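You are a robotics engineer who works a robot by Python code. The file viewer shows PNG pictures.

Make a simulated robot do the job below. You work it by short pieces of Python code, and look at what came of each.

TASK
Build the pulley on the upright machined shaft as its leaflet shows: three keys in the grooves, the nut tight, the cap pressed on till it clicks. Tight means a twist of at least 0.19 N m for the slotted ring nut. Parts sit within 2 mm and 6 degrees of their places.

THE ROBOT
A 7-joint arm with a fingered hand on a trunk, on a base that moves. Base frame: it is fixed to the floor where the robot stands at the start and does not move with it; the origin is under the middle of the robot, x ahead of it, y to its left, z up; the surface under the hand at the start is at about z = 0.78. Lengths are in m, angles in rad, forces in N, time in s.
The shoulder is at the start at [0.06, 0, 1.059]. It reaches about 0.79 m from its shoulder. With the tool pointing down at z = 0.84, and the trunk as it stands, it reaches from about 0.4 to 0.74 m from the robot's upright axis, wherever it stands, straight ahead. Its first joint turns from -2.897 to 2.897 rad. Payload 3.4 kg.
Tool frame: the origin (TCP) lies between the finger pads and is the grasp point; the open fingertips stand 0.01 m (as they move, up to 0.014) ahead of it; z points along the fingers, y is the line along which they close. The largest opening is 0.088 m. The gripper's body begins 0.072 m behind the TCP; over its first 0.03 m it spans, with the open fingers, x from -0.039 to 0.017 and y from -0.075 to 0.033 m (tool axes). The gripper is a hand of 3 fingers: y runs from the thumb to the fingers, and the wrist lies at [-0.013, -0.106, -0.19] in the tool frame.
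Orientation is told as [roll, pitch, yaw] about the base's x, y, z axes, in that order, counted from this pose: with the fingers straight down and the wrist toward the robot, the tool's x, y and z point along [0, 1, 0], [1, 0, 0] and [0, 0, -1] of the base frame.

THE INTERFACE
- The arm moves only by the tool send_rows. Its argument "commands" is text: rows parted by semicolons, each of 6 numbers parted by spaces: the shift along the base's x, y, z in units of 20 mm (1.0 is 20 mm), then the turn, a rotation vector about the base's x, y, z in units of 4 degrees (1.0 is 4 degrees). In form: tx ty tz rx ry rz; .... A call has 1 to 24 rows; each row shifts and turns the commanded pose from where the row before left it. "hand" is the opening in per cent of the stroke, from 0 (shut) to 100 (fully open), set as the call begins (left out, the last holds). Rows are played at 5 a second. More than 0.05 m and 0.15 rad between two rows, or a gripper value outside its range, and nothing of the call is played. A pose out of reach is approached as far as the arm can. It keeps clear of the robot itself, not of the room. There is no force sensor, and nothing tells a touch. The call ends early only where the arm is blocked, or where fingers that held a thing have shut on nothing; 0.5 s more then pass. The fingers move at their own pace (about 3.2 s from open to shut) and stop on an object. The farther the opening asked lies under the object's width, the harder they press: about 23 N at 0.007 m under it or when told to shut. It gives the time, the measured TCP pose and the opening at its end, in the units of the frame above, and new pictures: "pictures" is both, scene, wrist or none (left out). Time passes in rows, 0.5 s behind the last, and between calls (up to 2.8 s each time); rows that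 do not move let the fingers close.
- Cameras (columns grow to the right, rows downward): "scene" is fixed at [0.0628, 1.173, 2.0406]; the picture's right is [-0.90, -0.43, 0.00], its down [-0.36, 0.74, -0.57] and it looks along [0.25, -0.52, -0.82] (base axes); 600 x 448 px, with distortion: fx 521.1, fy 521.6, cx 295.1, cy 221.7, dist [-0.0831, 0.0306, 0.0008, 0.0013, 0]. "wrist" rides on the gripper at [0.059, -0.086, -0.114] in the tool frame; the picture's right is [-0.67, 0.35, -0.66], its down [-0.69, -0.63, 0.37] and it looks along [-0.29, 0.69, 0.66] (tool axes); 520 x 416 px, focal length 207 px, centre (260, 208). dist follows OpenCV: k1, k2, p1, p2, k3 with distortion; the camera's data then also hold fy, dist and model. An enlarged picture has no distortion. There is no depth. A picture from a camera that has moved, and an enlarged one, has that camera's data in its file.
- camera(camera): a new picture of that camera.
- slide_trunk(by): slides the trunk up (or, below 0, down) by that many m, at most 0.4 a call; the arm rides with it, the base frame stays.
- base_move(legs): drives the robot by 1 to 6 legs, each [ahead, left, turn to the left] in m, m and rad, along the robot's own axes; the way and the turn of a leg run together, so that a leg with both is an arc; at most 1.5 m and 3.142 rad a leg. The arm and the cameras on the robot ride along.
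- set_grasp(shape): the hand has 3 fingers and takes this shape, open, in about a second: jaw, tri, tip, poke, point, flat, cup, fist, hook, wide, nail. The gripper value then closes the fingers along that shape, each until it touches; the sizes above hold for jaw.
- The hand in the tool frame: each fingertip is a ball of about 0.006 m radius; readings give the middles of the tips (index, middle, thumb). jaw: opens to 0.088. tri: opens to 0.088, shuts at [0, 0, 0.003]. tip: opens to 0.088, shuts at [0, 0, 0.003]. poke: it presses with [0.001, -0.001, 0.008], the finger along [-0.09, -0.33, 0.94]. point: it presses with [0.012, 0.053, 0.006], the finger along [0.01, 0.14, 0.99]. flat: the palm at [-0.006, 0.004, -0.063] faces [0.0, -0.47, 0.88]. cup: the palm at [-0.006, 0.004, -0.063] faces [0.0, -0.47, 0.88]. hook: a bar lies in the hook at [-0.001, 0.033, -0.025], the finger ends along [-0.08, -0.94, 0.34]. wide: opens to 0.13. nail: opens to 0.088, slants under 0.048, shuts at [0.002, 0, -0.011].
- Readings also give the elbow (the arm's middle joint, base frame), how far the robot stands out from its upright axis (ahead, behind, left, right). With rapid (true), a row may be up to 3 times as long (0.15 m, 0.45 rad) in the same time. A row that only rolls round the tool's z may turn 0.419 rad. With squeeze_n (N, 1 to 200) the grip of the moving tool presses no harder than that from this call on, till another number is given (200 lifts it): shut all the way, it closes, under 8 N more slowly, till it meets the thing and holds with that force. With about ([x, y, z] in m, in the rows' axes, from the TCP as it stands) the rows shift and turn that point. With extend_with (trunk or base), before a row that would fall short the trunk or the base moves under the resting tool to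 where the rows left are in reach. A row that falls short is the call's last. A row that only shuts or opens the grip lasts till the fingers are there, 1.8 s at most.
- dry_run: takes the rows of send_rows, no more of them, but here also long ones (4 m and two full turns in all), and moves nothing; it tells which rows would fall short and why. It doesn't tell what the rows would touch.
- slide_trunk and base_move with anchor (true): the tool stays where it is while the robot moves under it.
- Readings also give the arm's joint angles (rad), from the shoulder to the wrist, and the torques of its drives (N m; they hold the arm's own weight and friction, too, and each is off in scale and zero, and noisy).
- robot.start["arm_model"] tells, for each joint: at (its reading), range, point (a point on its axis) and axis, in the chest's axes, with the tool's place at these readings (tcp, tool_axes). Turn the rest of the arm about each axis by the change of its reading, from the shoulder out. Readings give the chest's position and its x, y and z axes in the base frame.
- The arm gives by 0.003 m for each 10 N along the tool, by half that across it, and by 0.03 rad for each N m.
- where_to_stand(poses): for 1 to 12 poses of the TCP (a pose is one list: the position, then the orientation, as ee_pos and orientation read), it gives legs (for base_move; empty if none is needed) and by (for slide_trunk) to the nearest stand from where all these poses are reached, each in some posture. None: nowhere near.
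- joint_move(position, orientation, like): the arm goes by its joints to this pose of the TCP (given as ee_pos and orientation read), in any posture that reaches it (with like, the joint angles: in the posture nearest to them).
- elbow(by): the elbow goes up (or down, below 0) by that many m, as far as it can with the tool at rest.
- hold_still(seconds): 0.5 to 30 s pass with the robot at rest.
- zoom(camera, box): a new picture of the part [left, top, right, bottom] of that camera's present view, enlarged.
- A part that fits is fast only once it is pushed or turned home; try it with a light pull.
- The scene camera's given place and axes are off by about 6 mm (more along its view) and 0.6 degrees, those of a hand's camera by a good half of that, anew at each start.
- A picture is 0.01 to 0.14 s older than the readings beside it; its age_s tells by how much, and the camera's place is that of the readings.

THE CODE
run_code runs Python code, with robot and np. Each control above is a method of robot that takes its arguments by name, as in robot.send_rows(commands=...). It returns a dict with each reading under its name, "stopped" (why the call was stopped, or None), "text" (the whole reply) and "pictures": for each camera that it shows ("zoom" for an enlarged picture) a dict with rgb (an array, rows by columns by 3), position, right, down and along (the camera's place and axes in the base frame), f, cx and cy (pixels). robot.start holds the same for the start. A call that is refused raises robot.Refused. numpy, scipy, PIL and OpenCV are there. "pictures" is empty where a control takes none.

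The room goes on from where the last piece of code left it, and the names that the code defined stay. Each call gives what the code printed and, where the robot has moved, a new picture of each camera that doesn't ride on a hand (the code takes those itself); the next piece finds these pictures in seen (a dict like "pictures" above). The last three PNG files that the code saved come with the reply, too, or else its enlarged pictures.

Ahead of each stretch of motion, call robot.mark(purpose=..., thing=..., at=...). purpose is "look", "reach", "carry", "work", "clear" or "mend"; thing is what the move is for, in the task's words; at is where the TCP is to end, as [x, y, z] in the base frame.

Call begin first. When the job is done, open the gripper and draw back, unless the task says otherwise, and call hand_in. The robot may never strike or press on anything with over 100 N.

Request:
begin()

```text
The code runs in /workdir/runs/start0.
time: 0.0
ee_pos: [0.4231, 0.1932, 1.1978]
orientation: [-0.001, -0.001, -0.001]
grip_width: 0.0875
shape: jaw
fingertips: [[0.0043, 0.0492, 0.0025], [-0.0095, 0.0502, 0.0027], [0.0003, -0.0497, 0.0009]]
joint angles: [-0.532, -0.096, 0.072, 1.564, -0.377, 1.148, 0.667]
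joint torques: [-0.04, -5.67, -0.1, -5.59, -0.2, -0.41, -0.02]
elbow: [0.0663, 0.0055, 1.3229]
trunk travel left (down, up): [-0.532, 0.058]
robot x, y, heading: [0.0015, -0.0008, 0.005]
stands out: [0.487, 0.245, 0.271, 0.236]
chest position: [-0.0007, 0.0019, 1.0587]
chest axes: [[1.0, 0.0, 0.0005], [0.0, 1.0, -0.0008], [-0.0005, 0.0008, 1.0]]
at 0 s; pictures: scene
```

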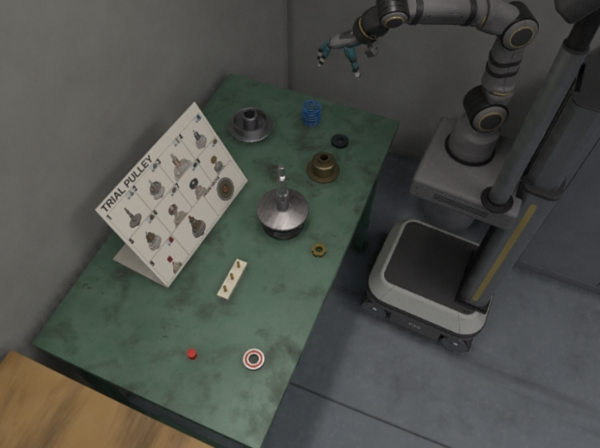

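```python
from PIL import Image
import json
print({k:v for k,v in robot.start.items() if k not in ('pictures','text')})
def save(p,name):
    Image.fromarray(np.asarray(p['rgb']).astype(np.uint8)).save(name)
r=robot.zoom(camera='scene',box=[85,90,265,295])
print(r['text'])
p=r['pictures']['zoom']; print({k:(v if k!='rgb' else v.shape) for k,v in p.items()})
save(p,'leaf.png')
r=robot.camera(camera='wrist'); save(r['pictures']['wrist'],'w0.png')
print({k:(v if k!='rgb' else v.shape) for k,v in r['pictures']['wrist'].items()})
```

```text
{'stopped': None, 'time': 0.0, 'ee_pos': [0.4231, 0.1932, 1.1978], 'orientation': [-0.001, -0.001, -0.001], 'grip_width': 0.0875, 'shape': 'jaw', 'fingertips': [[0.0043, 0.0492, 0.0025], [-0.0095, 0.0502, 0.0027], [0.0003, -0.0497, 0.0009]], 'joint angles': [-0.532, -0.096, 0.072, 1.564, -0.377, 1.148, 0.667], 'joint torques': [-0.04, -5.67, -0.1, -5.59, -0.2, -0.41, -0.02], 'elbow': [0.0663, 0.0055, 1.3229], 'trunk travel left (down, up)': [-0.532, 0.058], 'robot x, y, heading': [0.0015, -0.0008, 0.005], 'stands out': [0.487, 0.245, 0.271, 0.236], 'chest position': [-0.0007, 0.0019, 1.0587], 'chest axes': [[1.0, 0.0, 0.0005], [0.0, 1.0, -0.0008], [-0.0005, 0.0008, 1.0]], 'arm_model': {'at': [-0.5318, -0.09617, 0.07121, 1.56329, -0.37699, 1.1479, 0.66741], 'range': [[-2.86234, 2.86234], [-1.46608, 2.05949], [-2.56563, 2.56563], [0.03491, 2.56563], [-2.86234, 2.86234], [-2.00713, 2.00713], [-3.00197, 3.00197]], 'point': [[0.0605, -0.0007, -0.1532], [0.0606, -0.0008, 0.0003], [0.0542, -0.0047, 0.0781], [0.0673, 0.0056, 0.2628], [0.1457, 0.0599, 0.3071], [0.3187, 0.1791, 0.3289], [0.3608, 0.1791, 0.273]], 'axis': [[-0.0005, 0.0008, -1.0], [-0.507, 0.8619, 0.001], [-0.0822, -0.0495, 0.9954], [-0.5668, 0.8238, -0.0059], [0.8191, 0.5643, 0.1032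], [-0.4945, 0.7857, -0.3716], [0.6013, 0.0005, -0.799]], 'slides': [False, False, False, False, False, False, False], 'tcp': [0.4245, 0.1919, 0.139], 'tool_axes': [[0.0001, 1.0, 0.0007], [1.0, -0.0001, -0.0006], [-0.0006, 0.0007, -1.0]]}}
2.14 times; it has an f, cx and cy of its own
{'position': array([0.0628, 1.173 , 2.0406]), 'right': array([-0.9009, -0.4341,  0.    ]), 'down': array([-0.3558,  0.7383, -0.573 ]), 'along': array([ 0.2488, -0.5162, -0.8195]), 'f': 1116.3, 'cx': 561.8, 'cy': 287.5, 'age_s': 0.045, 'rgb': (447, 600, 3)}
{'position': array([0.3369, 0.2525, 1.3108]), 'right': array([ 0.3495, -0.6682,  0.6569]), 'down': array([-0.6293, -0.6868, -0.3638]), 'along': array([ 0.6942, -0.2862, -0.6603]), 'f': 206.6, 'cx': 260.0, 'cy': 208.0, 'age_s': 0.027, 'rgb': (416, 520, 3)}
at 0 s; pictures: leaf.png, w0.png
```

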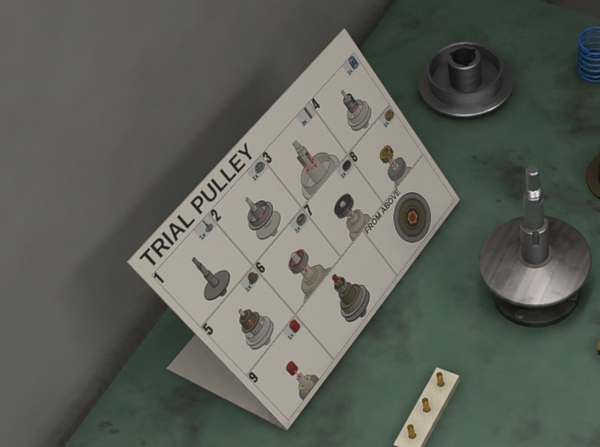

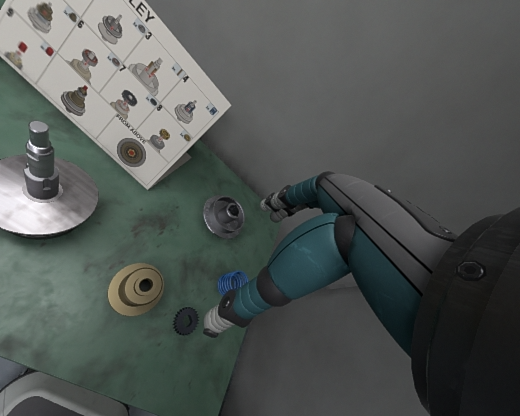

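```python
import cv2
def Z(cam,box):
    return robot.zoom(camera=cam,box=[int(b) for b in box])['pictures']['zoom']
def ray(p,u,v):
    if 'dist' in p:
        K=np.array([[p['f'],0,p['cx']],[0,p.get('fy',p['f']),p['cy']],[0,0,1.]])
        x,y=cv2.undistortPoints(np.array([[[u,v]]],float),K,np.array(p['dist'],float))[0,0]
    else:
        x=(u-p['cx'])/p['f'];y=(v-p['cy'])/p['f']
    d=np.array(p['along'])+x*np.array(p['right'])+y*np.array(p['down'])
    return np.array(p['position']),d/np.linalg.norm(d)
def onz(p,u,v,z):
    o,d=ray(p,u,v); return o+d*(z-o[2])/d[2]
def proj(p,X):
    X=np.atleast_2d(X)-np.array(p['position'])
    c=np.stack([X@np.array(p['right']),X@np.array(p['down']),X@np.array(p['along'])],1)
    x=c[:,0]/c[:,2];y=c[:,1]/c[:,2]
    if 'dist' in p:
        k1,k2,p1,p2,k3=p['dist'];r2=x*x+y*y;s=1+k1*r2+k2*r2*r2+k3*r2**3
        x,y=x*s+2*p1*x*y+p2*(r2+2*x*x),y*s+p1*(r2+2*y*y)+2*p2*x*y
    return np.stack([p['cx']+p['f']*x,p['cy']+p.get('fy',p['f'])*y],1)
def tri(obs):
    A=np.zeros((3,3));b=np.zeros(3);R=[]
    for p,u,v in obs:
        o,d=ray(p,u,v);M=np.eye(3)-np.outer(d,d);A+=M;b+=M@o;R.append((o,M))
    X=np.linalg.solve(A,b);return X,[float(np.linalg.norm(M@(X-o))) for o,M in R]
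S0=robot.camera(camera='scene')['pictures']['scene']
W0=robot.camera(camera='wrist')['pictures']['wrist']
print({k:(v if k!='rgb' else v.shape) for k,v in S0.items()})
leafp=p
def rect(cam,pref,corners,full,size=(1600,1200),tile=(100,75)):
    # corners in pref picture TL,TR,BR,BL
    Wd,H=size
    Hm=cv2.getPerspectiveTransform(np.float32([[0,0],[Wd,0],[Wd,H],[0,H]]),np.float32(corners))
    g=np.stack(np.meshgrid(np.arange(Wd),np.arange(H)),-1).reshape(-1,1,2).astype(np.float32)
    uv=cv2.perspectiveTransform(g,Hm)[:,0]
    X=np.array(pref['position'])+np.array(pref['along'])+np.outer((uv[:,0]-pref['cx'])/pref['f'],pref['right'])+np.outer((uv[:,1]-pref['cy'])/pref['f'],pref['down'])
    f=proj(full,X);h,w=full['rgb'].shape[:2]
    out=np.zeros((H*Wd,3));wt=np.zeros(H*Wd)
    x0,y0=np.maximum(f.min(0),0).astype(int);x1,y1=np.minimum(f.max(0),[w,h]).astype(int)
    for x in range(x0,x1,tile[0]*2//3):
      for y in range(y0,y1,tile[1]*2//3):
        xx=min(x,w-tile[0]);yy=min(y,h-tile[1])
        if not ((f[:,0]>xx)&(f[:,0]<xx+tile[0])&(f[:,1]>yy)&(f[:,1]<yy+tile[1])).any(): continue
        z=Z(cam,[xx,yy,xx+tile[0],yy+tile[1]]);q=proj(z,X).astype(np.float32);hh,ww=z['rgb'].shape[:2]
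        m=(q[:,0]>2)&(q[:,0]<ww-3)&(q[:,1]>2)&(q[:,1]<hh-3)
        im=cv2.remap(np.asarray(z['rgb']),q[:,0].reshape(H,Wd),q[:,1].reshape(H,Wd),cv2.INTER_CUBIC).reshape(-1,3)
        out[m]+=im[m];wt[m]+=1
    return (out/np.maximum(wt,1)[:,None]).reshape(H,Wd,3)
L=rect('scene',leafp,[[127,262],[346,29],[460,200],[288,430]],S0)
Image.fromarray(np.clip(L*1.4,0,255).astype(np.uint8)).save('L.png')
```

```text
{'position': array([0.0628, 1.173 , 2.0406]), 'right': array([-0.9009, -0.4341,  0.    ]), 'down': array([-0.3558,  0.7383, -0.573 ]), 'along': array([ 0.2488, -0.5162, -0.8195]), 'f': 521.1, 'cx': 295.1, 'cy': 221.7, 'fy': 521.6, 'dist': array([-0.0831,  0.0306,  0.0008,  0.0013,  0.    ]), 'model': 'radial', 'age_s': 0.045, 'rgb': (448, 600, 3)}
at 0 s; pictures: L.png
```

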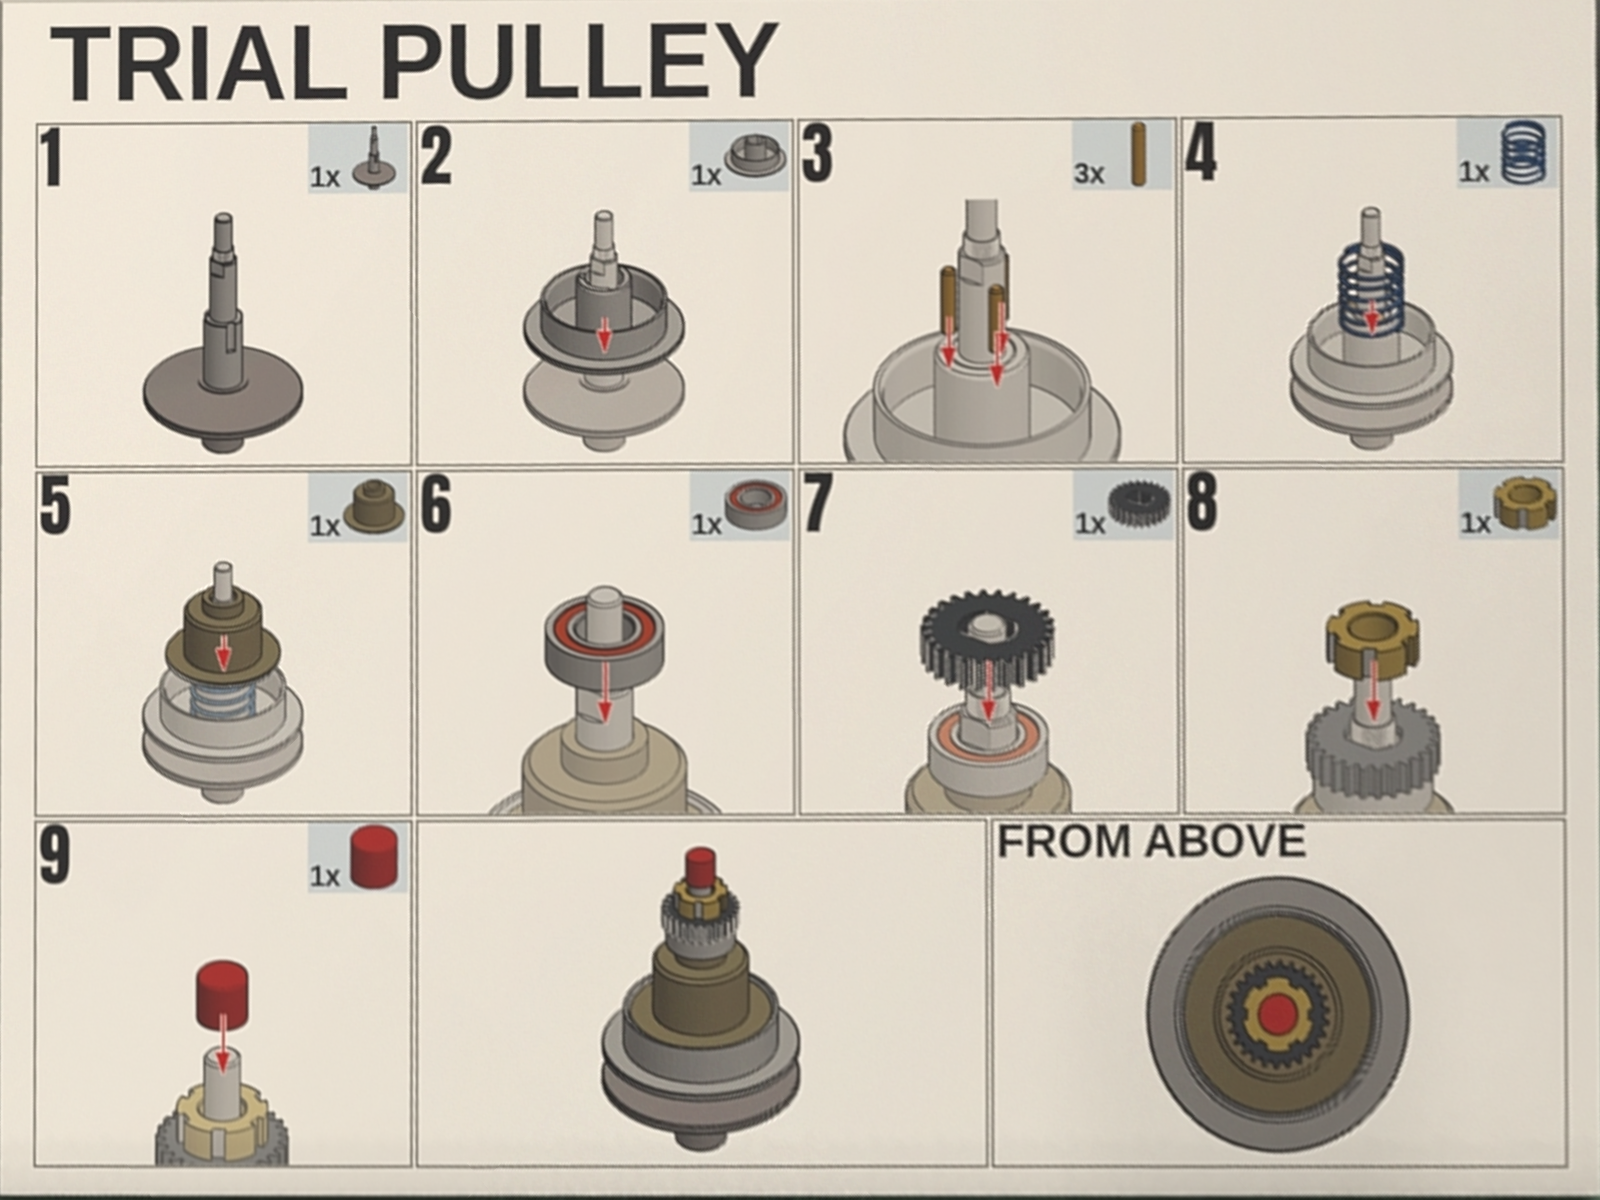

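```python
def ZC(cam,u,v,w=None):
    if cam=='scene':
        w=w or 100;h=w*448/600;Wd,H=600,448
    else:
        w=w or 86;h=w*416/520;Wd,H=520,416
    x=int(round(min(max(u-w/2,0),Wd-w)));y=int(round(min(max(v-h/2,0),H-h-0.5)))
    return Z(cam,[x,y,x+w,y+round(h)])
def mont(ps,name,n=2,gain=1.0,gamma=1.0):
    ims=[np.asarray(p['rgb'] if isinstance(p,dict) else p) for p in ps]
    h=max(i.shape[0] for i in ims);w=max(i.shape[1] for i in ims)
    rows=(len(ims)+n-1)//n
    o=np.zeros((rows*h,n*w,3))
    for k,i in enumerate(ims): o[k//n*h:k//n*h+i.shape[0],k%n*w:k%n*w+i.shape[1]]=i
    Image.fromarray(np.clip(255*(o/255)**gamma*gain,0,255).astype(np.uint8)).save(name); print(name,'tile',w,h)
sz={}
for k,(u,v) in dict(shaft=(283,200),sheave=(251,124),spring=(322,122),cover=(325,160),nut=(318,250),keys=(232,279),cap=(192,354),bear=(253,358)).items():
    sz[k]=ZC('scene',u,v,110 if k=='shaft' else 100)
mont([sz[k] for k in ['shaft','sheave','spring','cover']],'a.png',gamma=.7)
mont([sz[k] for k in ['nut','keys','cap','bear']],'b.png',gamma=.7)
wz={}
for k,(u,v,w) in dict(shaft=(45,165,110),sheave=(224,217,86),gear=(195,315,86),cover=(136,289,86)).items():
    wz[k]=ZC('wrist',u,v,w)
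mont(list(wz.values()),'c.png',gamma=.7)
```

```text
a.png tile 600 447
b.png tile 600 447
c.png tile 520 416
at 0 s; pictures: a.png, b.png, c.png
```

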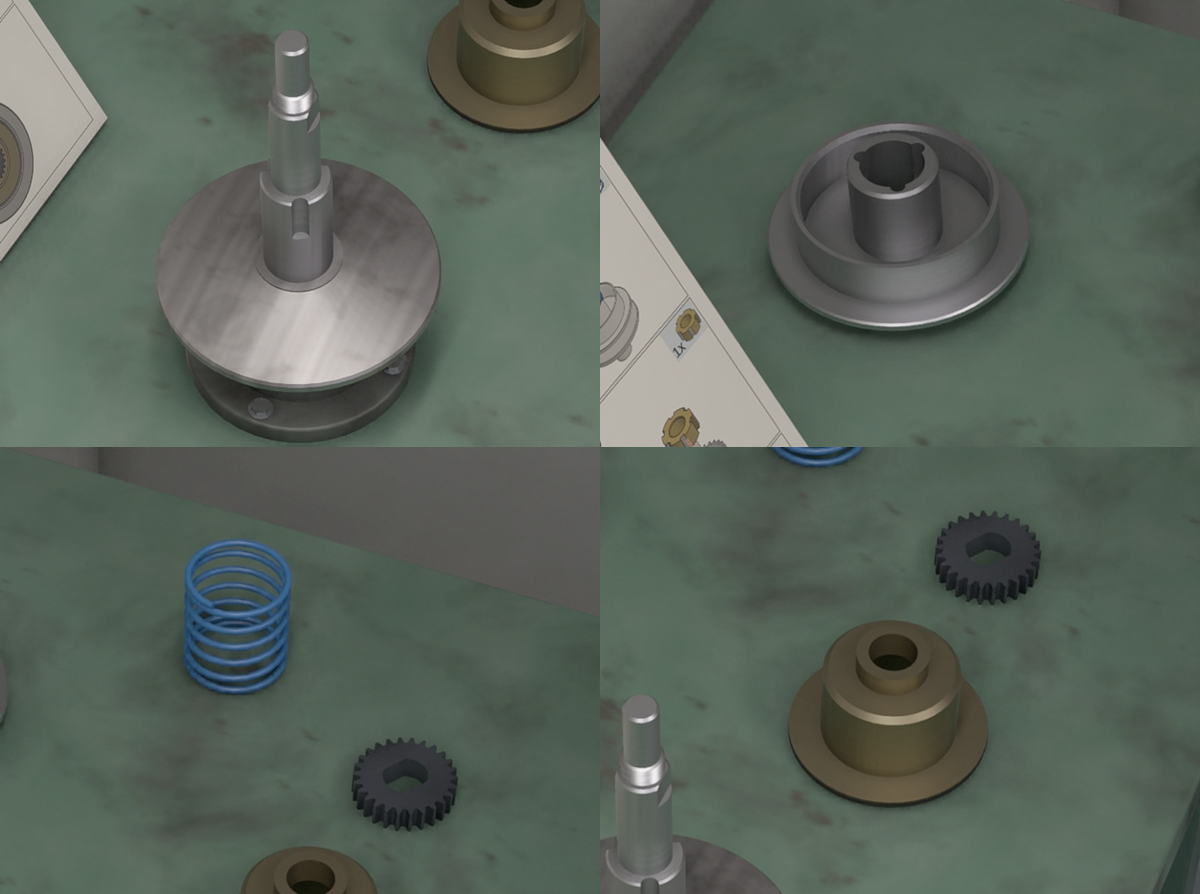

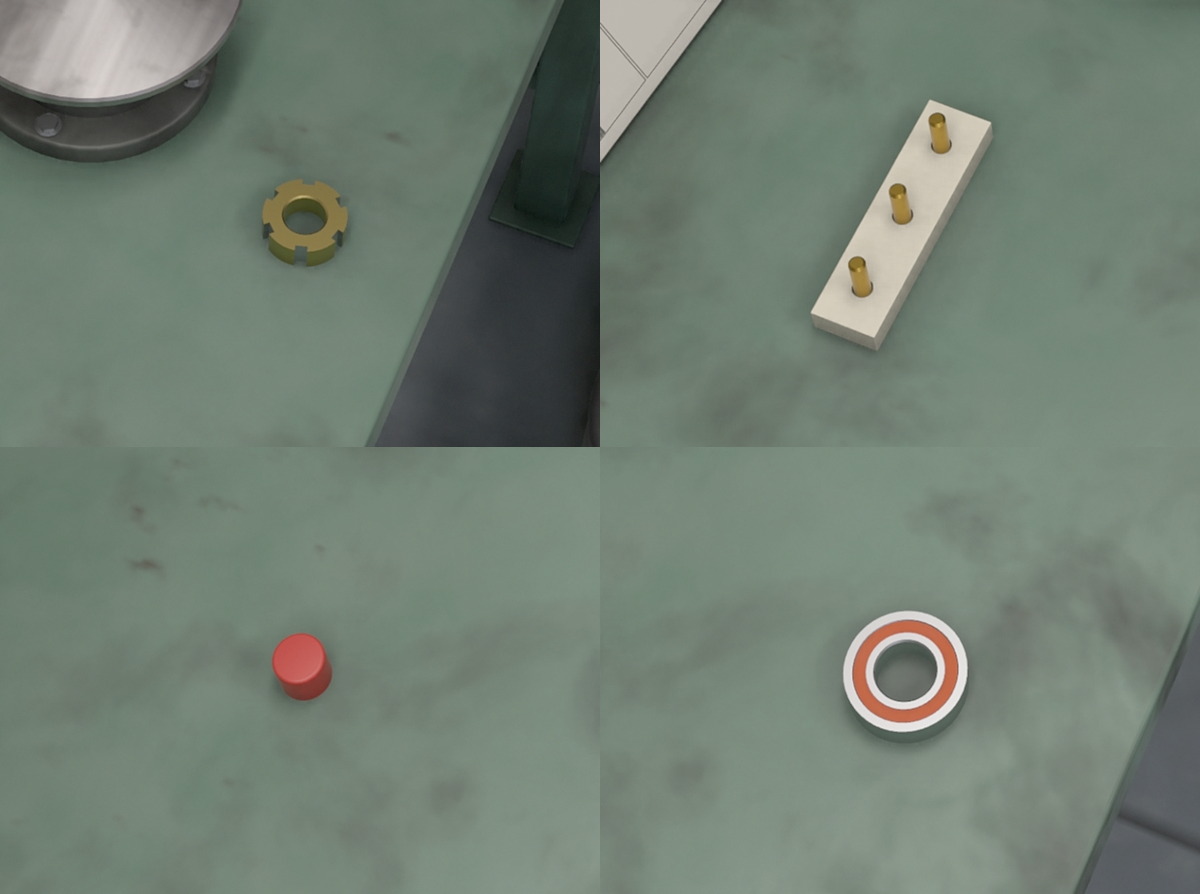

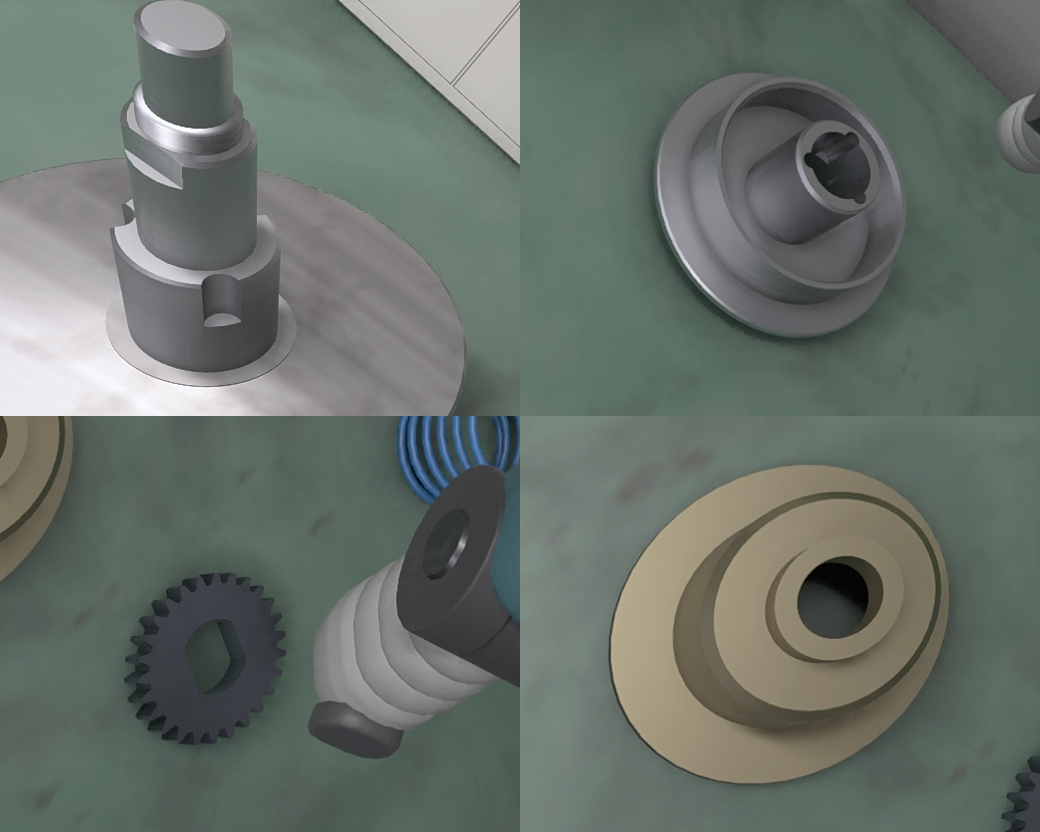

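```python
np.set_printoptions(precision=4,suppress=True,linewidth=160)
print('shaft top',tri([(sz['shaft'],292,41),(wz['shaft'],183,25)]))
print('sheave hub top',tri([(sz['sheave'],293,164),(wz['sheave'],319,166)]))
print('cover top',tri([(sz['cover'],293,652-447),(wz['cover'],320,597-416)]))
print('gear top',tri([(sz['cover'],388,548-447),(wz['gear'],215,656-416)]))
for k,(u,v,z) in dict(nut=(304,215,.795),cap=(300,657-447,.80),bear=(305,671-447,.795)).items(): print(k,onz(sz[k],u,v,z))
for u,v in [(337,119),(297,190),(256,263)]: print('key',onz(sz['keys'],u,v,.82))
print('spring',onz(sz['spring'],236,655-447,.78))
print(sz['shaft']['f'],wz['shaft']['f'])
print({k:v for k,v in wz['shaft'].items() if k!='rgb'})
big=[Z('scene',[310,10,410,85]),Z('scene',[250,0,600,260])]
mont(big,'a.png',gamma=.7)
Image.fromarray(np.clip(L*1.4,0,255).astype(np.uint8)[110:830,400:1600]).resize((1800,1080),Image.LANCZOS).save('b.png')
```

```text
shaft top (array([0.4664, 0.4074, 1.0426]), [0.004052757865831509, 0.004052757865831568])
sheave hub top (array([0.7263, 0.1245, 0.8682]), [0.007578128984275498, 0.007578128984275563])
cover top (array([0.44  , 0.187 , 0.8717]), [0.001984824481315487, 0.0019848244813155842])
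gear top (array([0.4372, 0.0665, 0.8358]), [0.0008467337191747536, 0.0008467337191746971])
nut [0.3402 0.4444 0.795 ]
cap [0.4995 0.8611 0.8   ]
bear [0.3538 0.8061 0.795 ]
key [0.5151 0.5919 0.82  ]
key [0.5131 0.6322 0.82  ]
key [0.5111 0.6723 0.82  ]
spring [ 0.5809 -0.0297  0.78  ]
2832.8 976.9
{'position': array([0.3369, 0.2525, 1.3108]), 'right': array([ 0.3495, -0.6682,  0.6569]), 'down': array([-0.6293, -0.6868, -0.3638]), 'along': array([ 0.6942, -0.2862, -0.6603]), 'f': 976.9, 'cx': 1229.1, 'cy': 411.3, 'age_s': 0.027}
a.png tile 600 447
at 0 s; pictures: a.png, b.png
```

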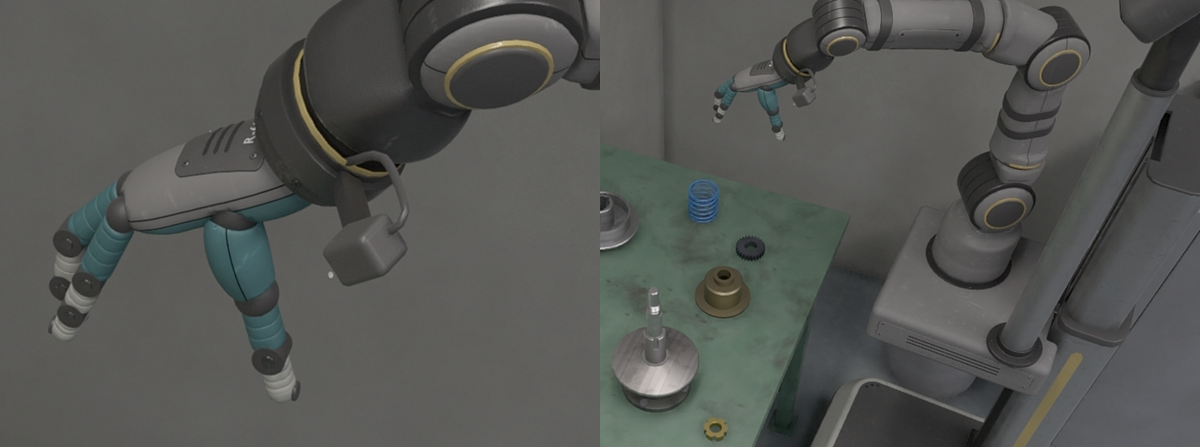

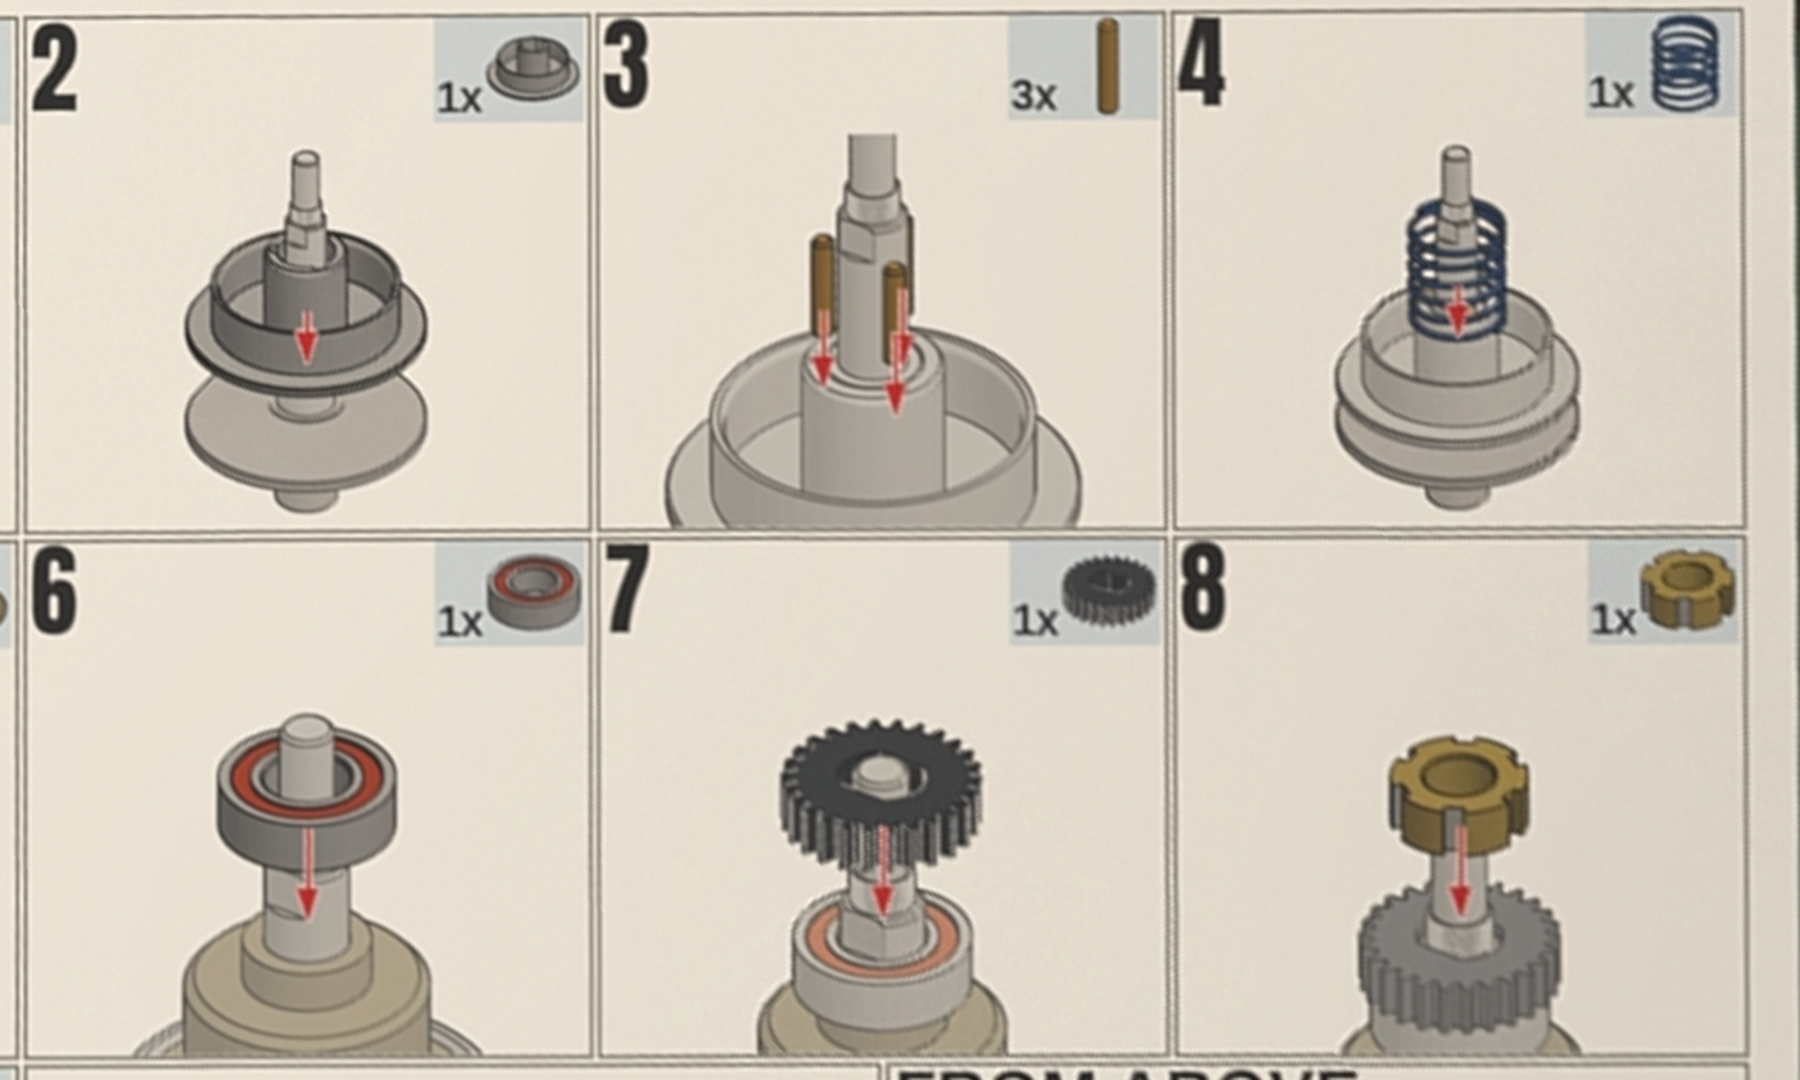

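```python
from scipy.spatial.transform import Rotation as Rot
from scipy.optimize import least_squares
R0=np.array([[0,1,0],[1,0,0],[0,0,-1.]]).T
def o2R(o): return Rot.from_euler('xyz',o).as_matrix()@R0
def R2o(R): return Rot.from_matrix(R@R0.T).as_euler('xyz')
st=robot.start
P=np.array(st['ee_pos']);R=o2R(st['orientation'])
ft=P+np.array(st['fingertips'])@R.T
def draw(p,pts=(),curves=(),scale=1,gamma=.7,pc=None):
    im=np.clip(255*(np.asarray(p['rgb'])/255.)**gamma,0,255).astype(np.uint8)
    if scale!=1: im=cv2.resize(im,None,fx=scale,fy=scale,interpolation=cv2.INTER_CUBIC)
    im=np.ascontiguousarray(im);pc=pc or p
    cols=[(255,0,0),(0,255,0),(0,200,255),(255,255,0),(255,0,255),(255,128,0)]
    for i,X in enumerate(pts):
        for q in proj(pc,X):
            q=(q+.5)*scale-.5
            if np.all(np.abs(q)<5000): cv2.circle(im,(int(q[0]*16),int(q[1]*16)),24,cols[i%6],-1,cv2.LINE_AA,4)
    for i,X in enumerate(curves):
        q=(proj(pc,X)+.5)*scale-.5
        for a in q:
            if np.all(np.abs(a)<5000): cv2.circle(im,(int(a[0]*16),int(a[1]*16)),8,cols[i%6],-1,cv2.LINE_AA,4)
    return im
def ball(p,c,r,n=40):
    d=c-np.array(p['position']);d/=np.linalg.norm(d);a=np.cross(d,[0,0,1.]);a/=np.linalg.norm(a);b=np.cross(d,a)
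    t=np.linspace(0,2*np.pi,n,endpoint=False);return c+r*(np.outer(np.cos(t),a)+np.outer(np.sin(t),b))
zh=Z('scene',[312,42,367,83])
q=proj(W0,ft);print(q)
zf1=ZC('wrist',280,205,60);zf2=ZC('wrist',222,318,60)
mont([draw(z,[ft],[ball(z,c,.006) for c in ft]) for z in (zh,zf1,zf2)],'a.png',n=3)
lz=[ZC('scene',247,181,50),ZC('scene',195,101,50),ZC('wrist',149,188,50),ZC('wrist',230,105,50)]
mont(lz,'b.png',gamma=.7)
print([(z['f'],z['cx'],z['cy']) for z in lz])
```

```text
[[269.1839 202.0023]
 [279.1849 211.8189]
 [220.0609 311.7334]]
a.png tile 600 447
b.png tile 600 447
[(6216.0, 875.1, 715.5), (6123.1, 1487.9, 1659.6), (2149.1, 1414.4, 416.0), (2149.1, 572.0, 1279.2)]
at 0 s; pictures: a.png, b.png
```

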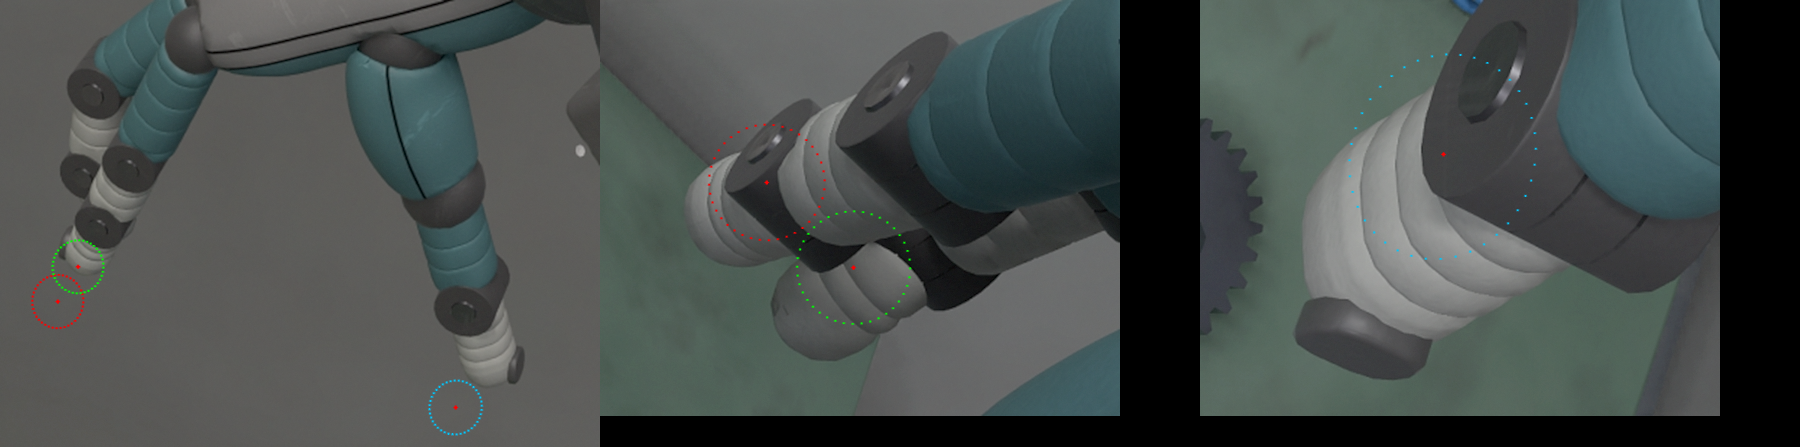

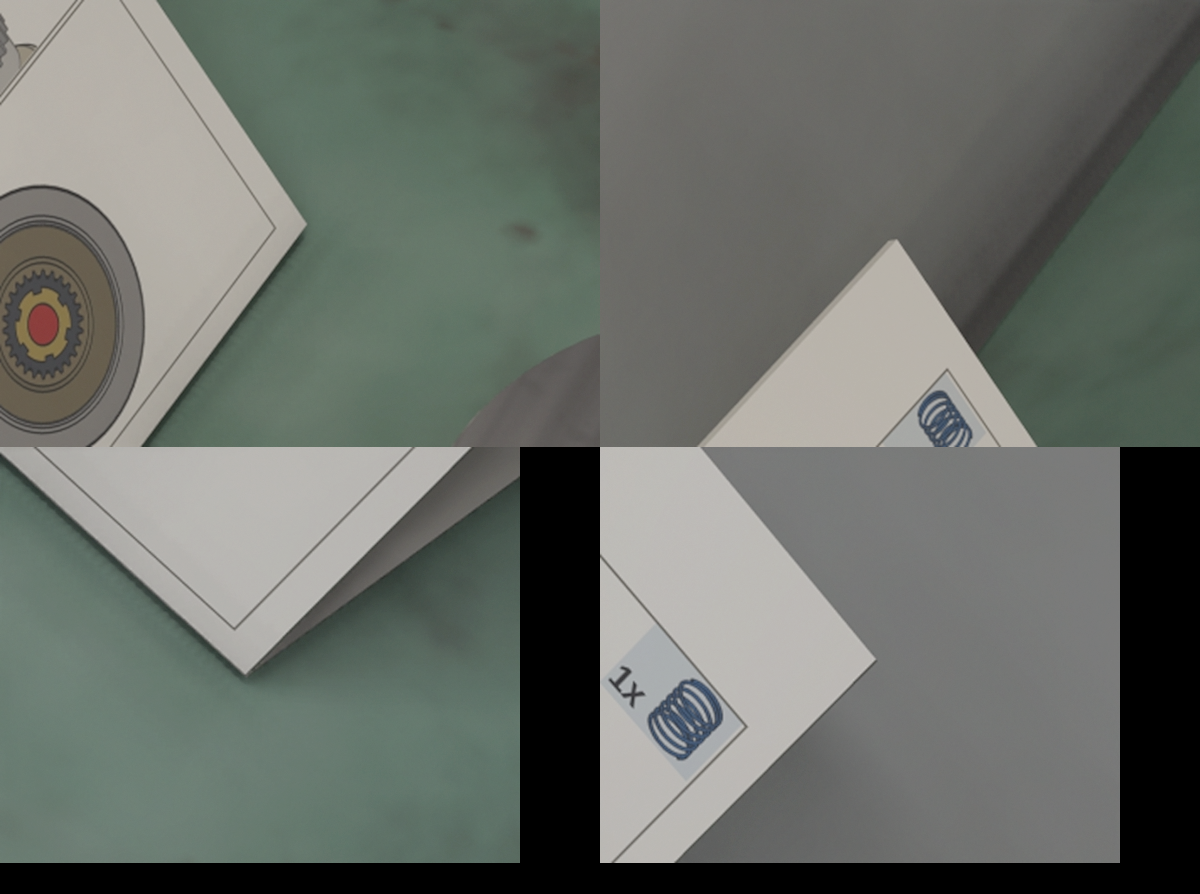

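```python
src=r'''
import numpy as np, cv2
from scipy.spatial.transform import Rotation as Rot
from scipy.ndimage import map_coordinates, gaussian_filter
def Exp(v):
    return cv2.Rodrigues(np.asarray(v,float))[0]
def Log(R): return Rot.from_matrix(R).as_rotvec()
class BA:
    def __init__(s): s.p={};s.pr={};s.res={}
    def add(s,n,v,sig=1.0):
        v=np.atleast_1d(np.array(v,float));s.p[n]=v.copy();s.pr[n]=(v.copy(),np.ones_like(v)*np.array(sig,float))
    def obs(s,name,f,deps,rob=2.0): s.res[name]=(f,list(dict.fromkeys(deps)),rob)
    def solve(s,free=None,it=8,verbose=False):
        names=[n for n in s.p if free is None or n in free];off={};k=0
        for n in names: off[n]=k;k+=len(s.p[n])
        for _ in range(it):
            H=np.zeros((k,k));g=np.zeros(k)
            for n in names:
                m,sg=s.pr[n];i=np.arange(len(m))+off[n];H[i,i]+=1/sg**2;g[i]+=(s.p[n]-m)/sg**2
            for nm,(f,deps,rob) in s.res.items():
                d=[n for n in deps if n in off]
                if not d: continue
                r=f(s.p);w=1/(1+(r/rob)**2) if rob else np.ones(len(r));J=[];idx=[]
                for n in d:
                    for j in range(len(s.p[n])):
                        o=s.p[n][j];s.p[n][j]=o+1e-7;J.append((f(s.p)-r)/1e-7);s.p[n][j]=o;idx.append(off[n]+j)
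                J=np.array(J);H[np.ix_(idx,idx)]+=(J*w)@J.T;g[idx]+=(J*w)@r
            dx=-np.linalg.solve(H,g)
            for n in names: s.p[n]+=dx[off[n]:off[n]+len(s.p[n])]
            if np.abs(dx).max()<5e-6: break
        C=np.linalg.inv(H);s.C=C;s.off=off
        s.sd={n:np.sqrt(np.diag(C)[off[n]:off[n]+len(s.p[n])]) for n in names}
    def show(s,*names):
        for n in names: print(n,np.round(s.p[n]*1000,2),'+-',np.round(s.sd.get(n,0*s.p[n])*1000,2))
    def rms(s,pat=''):
        print({n:(round(float(np.sqrt(np.mean(np.minimum(f(s.p)**2,100)))),1),len(f(s.p))) for n,(f,d,r) in s.res.items() if pat in n})
    def drop(s,pat):
        for n in [n for n in s.res if pat in n]: del s.res[n]
'''
exec(src)
def ortho(M):
    U,_,V=np.linalg.svd(M);return U@V
def axes(p): return ortho(np.array([p['right'],p['down'],p['along']]).T)
Rs=o2R(st['orientation']);C0=Rs.T@axes(W0);c0=Rs.T@(np.array(W0['position'])-P)
print(c0,C0.T)
ba=BA();ba.add('scene',np.zeros(6),[.006]*3+[.009]*3);ba.add('wrist',np.zeros(6),[.0035]*3+[.006]*3)
STATES={}
SP=np.array(S0['position']);SR=axes(S0)
def newstate(name,r,wp=None,sig=(.0005,.002)):
    Rr=o2R(r['orientation']) if wp is None else axes(wp)@C0.T
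    STATES[name]=dict(P=np.array(r['ee_pos']),R=Rr,r={k:v for k,v in r.items() if k!='pictures'})
    ba.add('st_'+name,np.zeros(6),[sig[0]]*3+[sig[1]]*3)
newstate('0',st,W0)
def tcp(pp,s):
    d=pp['st_'+s];return STATES[s]['P']+d[:3],Exp(d[3:])@STATES[s]['R']
def campose(pp,v):
    if v['cam']=='scene':
        d=pp['scene'];return SP+d[:3],Exp(d[3:])@SR
    Pt,Rt=tcp(pp,v['st']);d=pp['wrist'];return Pt+Rt@(c0+d[:3]),Rt@Exp(d[3:])@C0
def cdeps(v): return ['scene'] if v['cam']=='scene' else ['wrist','st_'+v['st']]
def cor(v,pp=None):
    o,Rc=campose(pp or ba.p,v);q=dict(v);q.update(position=o,right=Rc[:,0],down=Rc[:,1],along=Rc[:,2],cx=v['cx']-.5,cy=v['cy']-.5);return q
def tag(v,cam,s): v['cam']=cam;v['st']=s;return v
for v in list(sz.values())+[zh,lz[0],lz[1],S0,leafp]: tag(v,'scene','0')
for v in list(wz.values())+[zf1,zf2,lz[2],lz[3],W0]: tag(v,'wrist','0')
cnt=[0]
def ptobs(name,v,u,w,sig=1.,fn=None,deps=None,rob=0):
    cnt[0]+=1
    fn=fn or (lambda pp:pp[name]);deps=[name] if deps is None else deps
    ba.obs(f'pt_{name}_{v["cam"]}{v["st"]}_{cnt[0]}',lambda pp:(proj(cor(v,pp),fn(pp))[0]-[u,w])/sig,deps+cdeps(v),rob)
def point(name,obs,sig=1.):
    if name not in ba.p: ba.add(name,tri([(cor(v),u,w) for v,u,w in obs])[0],1.)
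    for v,u,w in obs: ptobs(name,v,u,w,sig)
point('shaft_top',[(sz['shaft'],292,41),(wz['shaft'],183,25)],1.5)
point('sheave_top',[(sz['sheave'],293,164),(wz['sheave'],319,166)],1.5)
point('cover_top',[(sz['cover'],293,652-447),(wz['cover'],320,597-416)],1.5)
point('gear_top',[(sz['cover'],388,548-447),(wz['gear'],215,656-416)],1.5)
point('lf1',[(lz[0],275.5,228),(lz[2],234.5,629-447)])
point('lf2',[(lz[0],307,224),(lz[2],246,674-447)],1.5)
point('lf3',[(lz[1],347,369),(lz[3],146.5,726-447)])
point('lf4',[(lz[1],297,239),(lz[3],276,659-447)],1.5)
def tipobs(v,i,u,w,sig):
    s=v['st'];t=np.array(STATES[s]['r']['fingertips'][i])
    def fn(pp):
        a,b=tcp(pp,s);return a+b@t
    ptobs(f'tip{i}',v,u,w,sig,fn,['st_'+s])
tipobs(zh,0,84,253,8);tipobs(zh,2,490,359,8)
tipobs(zf1,0,140,212,15);tipobs(zf1,1,228,305,15);tipobs(zf2,2,200,245,30)
ba.obs('tablez',lambda pp:(pp['lf2'][2:]-.783)/.006,['lf2'],0)
ba.solve();ba.show(*ba.p);ba.rms()
```

```text
[ 0.0591 -0.0861 -0.1131] [[-0.6684  0.3508 -0.6559]
 [-0.6871 -0.6289  0.3639]
 [-0.2849  0.6938  0.6614]]
scene [ 0.14  1.55 -1.67  6.21  3.42  6.37] +- [4.74 5.31 5.08 3.88 4.43 4.32]
wrist [ 0.36  4.26 -1.64 -2.46 -0.36  2.  ] +- [1.4  1.36 1.61 4.36 4.5  4.43]
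st_0 [-0.   -0.01 -0.01 -0.02 -0.05 -0.24] +- [0.5  0.5  0.5  1.95 1.95 1.95]
shaft_top [ 473.39  413.94 1031.37] +- [2.01 1.73 2.26]
sheave_top [743.66 120.15 845.48] +- [3.49 3.07 3.97]
cover_top [450.43 181.84 842.7 ] +- [2.3  2.37 3.89]
gear_top [450.86  48.52 793.07] +- [2.61 3.89 5.72]
lf1 [645.73 334.33 792.09] +- [3.06 2.36 3.51]
lf2 [642.02 325.35 785.81] +- [3.07 2.39 3.54]
lf3 [ 776.37  330.03 1019.64] +- [2.77 2.15 2.64]
lf4 [ 791.35  320.44 1046.27] +- [2.79 2.17 2.61]
{'pt_shaft_top_scene0_1': (0.0, 2), 'pt_shaft_top_wrist0_2': (0.0, 2), 'pt_sheave_top_scene0_3': (0.1, 2), 'pt_sheave_top_wrist0_4': (0.1, 2), 'pt_cover_top_scene0_5': (0.1, 2), 'pt_cover_top_wrist0_6': (0.0, 2), 'pt_gear_top_scene0_7': (0.0, 2), 'pt_gear_top_wrist0_8': (0.0, 2), 'pt_lf1_scene0_9': (0.0, 2), 'pt_lf1_wrist0_10': (0.0, 2), 'pt_lf2_scene0_11': (0.1, 2), 'pt_lf2_wrist0_12': (0.1, 2), 'pt_lf3_scene0_13': (0.1, 2), 'pt_lf3_wrist0_14': (0.1, 2), 'pt_lf4_scene0_15': (0.1, 2), 'pt_lf4_wrist0_16': (0.1, 2), 'pt_tip0_scene0_17': (0.5, 2), 'pt_tip2_scene0_18': (0.3, 2), 'pt_tip0_wrist0_19': (0.2, 2), 'pt_tip1_wrist0_20': (0.2, 2), 'pt_tip2_wrist0_21': (0.5, 2), 'tablez': (0.5, 1)}
at 0 s; pictures: none, as the robot has not moved
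```

```python
def warp(v,O,ex,ey,xr,yr,res,gamma=.7,grid=None,step=.01):
    xs=np.arange(xr[0],xr[1],res);ys=np.arange(yr[1],yr[0],-res)
    gx,gy=np.meshgrid(xs,ys);X=np.array(O)+gx.reshape(-1,1)*np.array(ex)+gy.reshape(-1,1)*np.array(ey)
    q=proj(cor(v),X).astype(np.float32)
    im=cv2.remap(np.asarray(v['rgb']),q[:,0].reshape(gx.shape),q[:,1].reshape(gx.shape),cv2.INTER_CUBIC)
    im=np.ascontiguousarray(np.clip(255*(im/255.)**gamma,0,255).astype(np.uint8))
    if grid:
        ov=im.copy()
        for a in np.arange(np.ceil(xr[0]/step),xr[1]/step):
            x=int(round((a*step-xr[0])/res));cv2.line(ov,(x,0),(x,len(ys)),(255,255,0) if a else (255,0,0),1)
        for a in np.arange(np.ceil(yr[0]/step),yr[1]/step):
            y=int(round((yr[1]-a*step)/res));cv2.line(ov,(0,y),(len(xs),y),(255,255,0) if a else (255,0,0),1)
        im=cv2.addWeighted(im,.75,ov,.25,0)
        for a in np.arange(np.ceil(yr[0]/step),yr[1]/step):
            y=int(round((yr[1]-a*step)/res));cv2.putText(im,'%d'%round(a*step*1000),(2,y-2),0,.4,(255,255,255),1,cv2.LINE_AA)
        for a in np.arange(np.ceil(xr[0]/step),xr[1]/step):
            x=int(round((a*step-xr[0])/res));cv2.putText(im,'%d'%round(a*step*1000),(x+1,len(ys)-3),0,.4,(255,255,255),1,cv2.LINE_AA)
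    return im
def prof(v,O,xr,yr,res,**k):
    d=np.array(O)-cor(v)['position'];ex=np.cross(d,[0,0,1.]);ex/=np.linalg.norm(ex)
    return warp(v,O,ex,[0,0,1],xr,yr,res,grid=True,**k)
def top(v,O,r,res,**k):
    return warp(v,O,[1,0,0],[0,1,0],(-r,r),(-r,r),res,grid=True,**k)
sz['shaft2']=tag(ZC('scene',283,190,80),'scene','0')
mont([prof(sz['shaft2'],ba.p['shaft_top'],(-.08,.08),(-.2,.02),.0002),prof(wz['shaft'],ba.p['shaft_top'],(-.08,.08),(-.2,.02),.0002)],'a.png')
mont([prof(sz['sheave'],ba.p['sheave_top'],(-.08,.08),(-.1,.03),.0002),prof(sz['cover'],ba.p['cover_top'],(-.08,.08),(-.1,.03),.0002)],'b.png')
mont([top(sz['sheave'],ba.p['sheave_top'],.035,.00014),top(wz['sheave'],ba.p['sheave_top'],.035,.00014),top(sz['cover'],ba.p['gear_top'],.035,.00014,gamma=.5),top(wz['gear'],ba.p['gear_top'],.035,.00014,gamma=.5)],'c.png')
```

```text
a.png tile 800 1100
b.png tile 800 650
c.png tile 501 501
at 0 s; pictures: a.png, b.png, c.png
```

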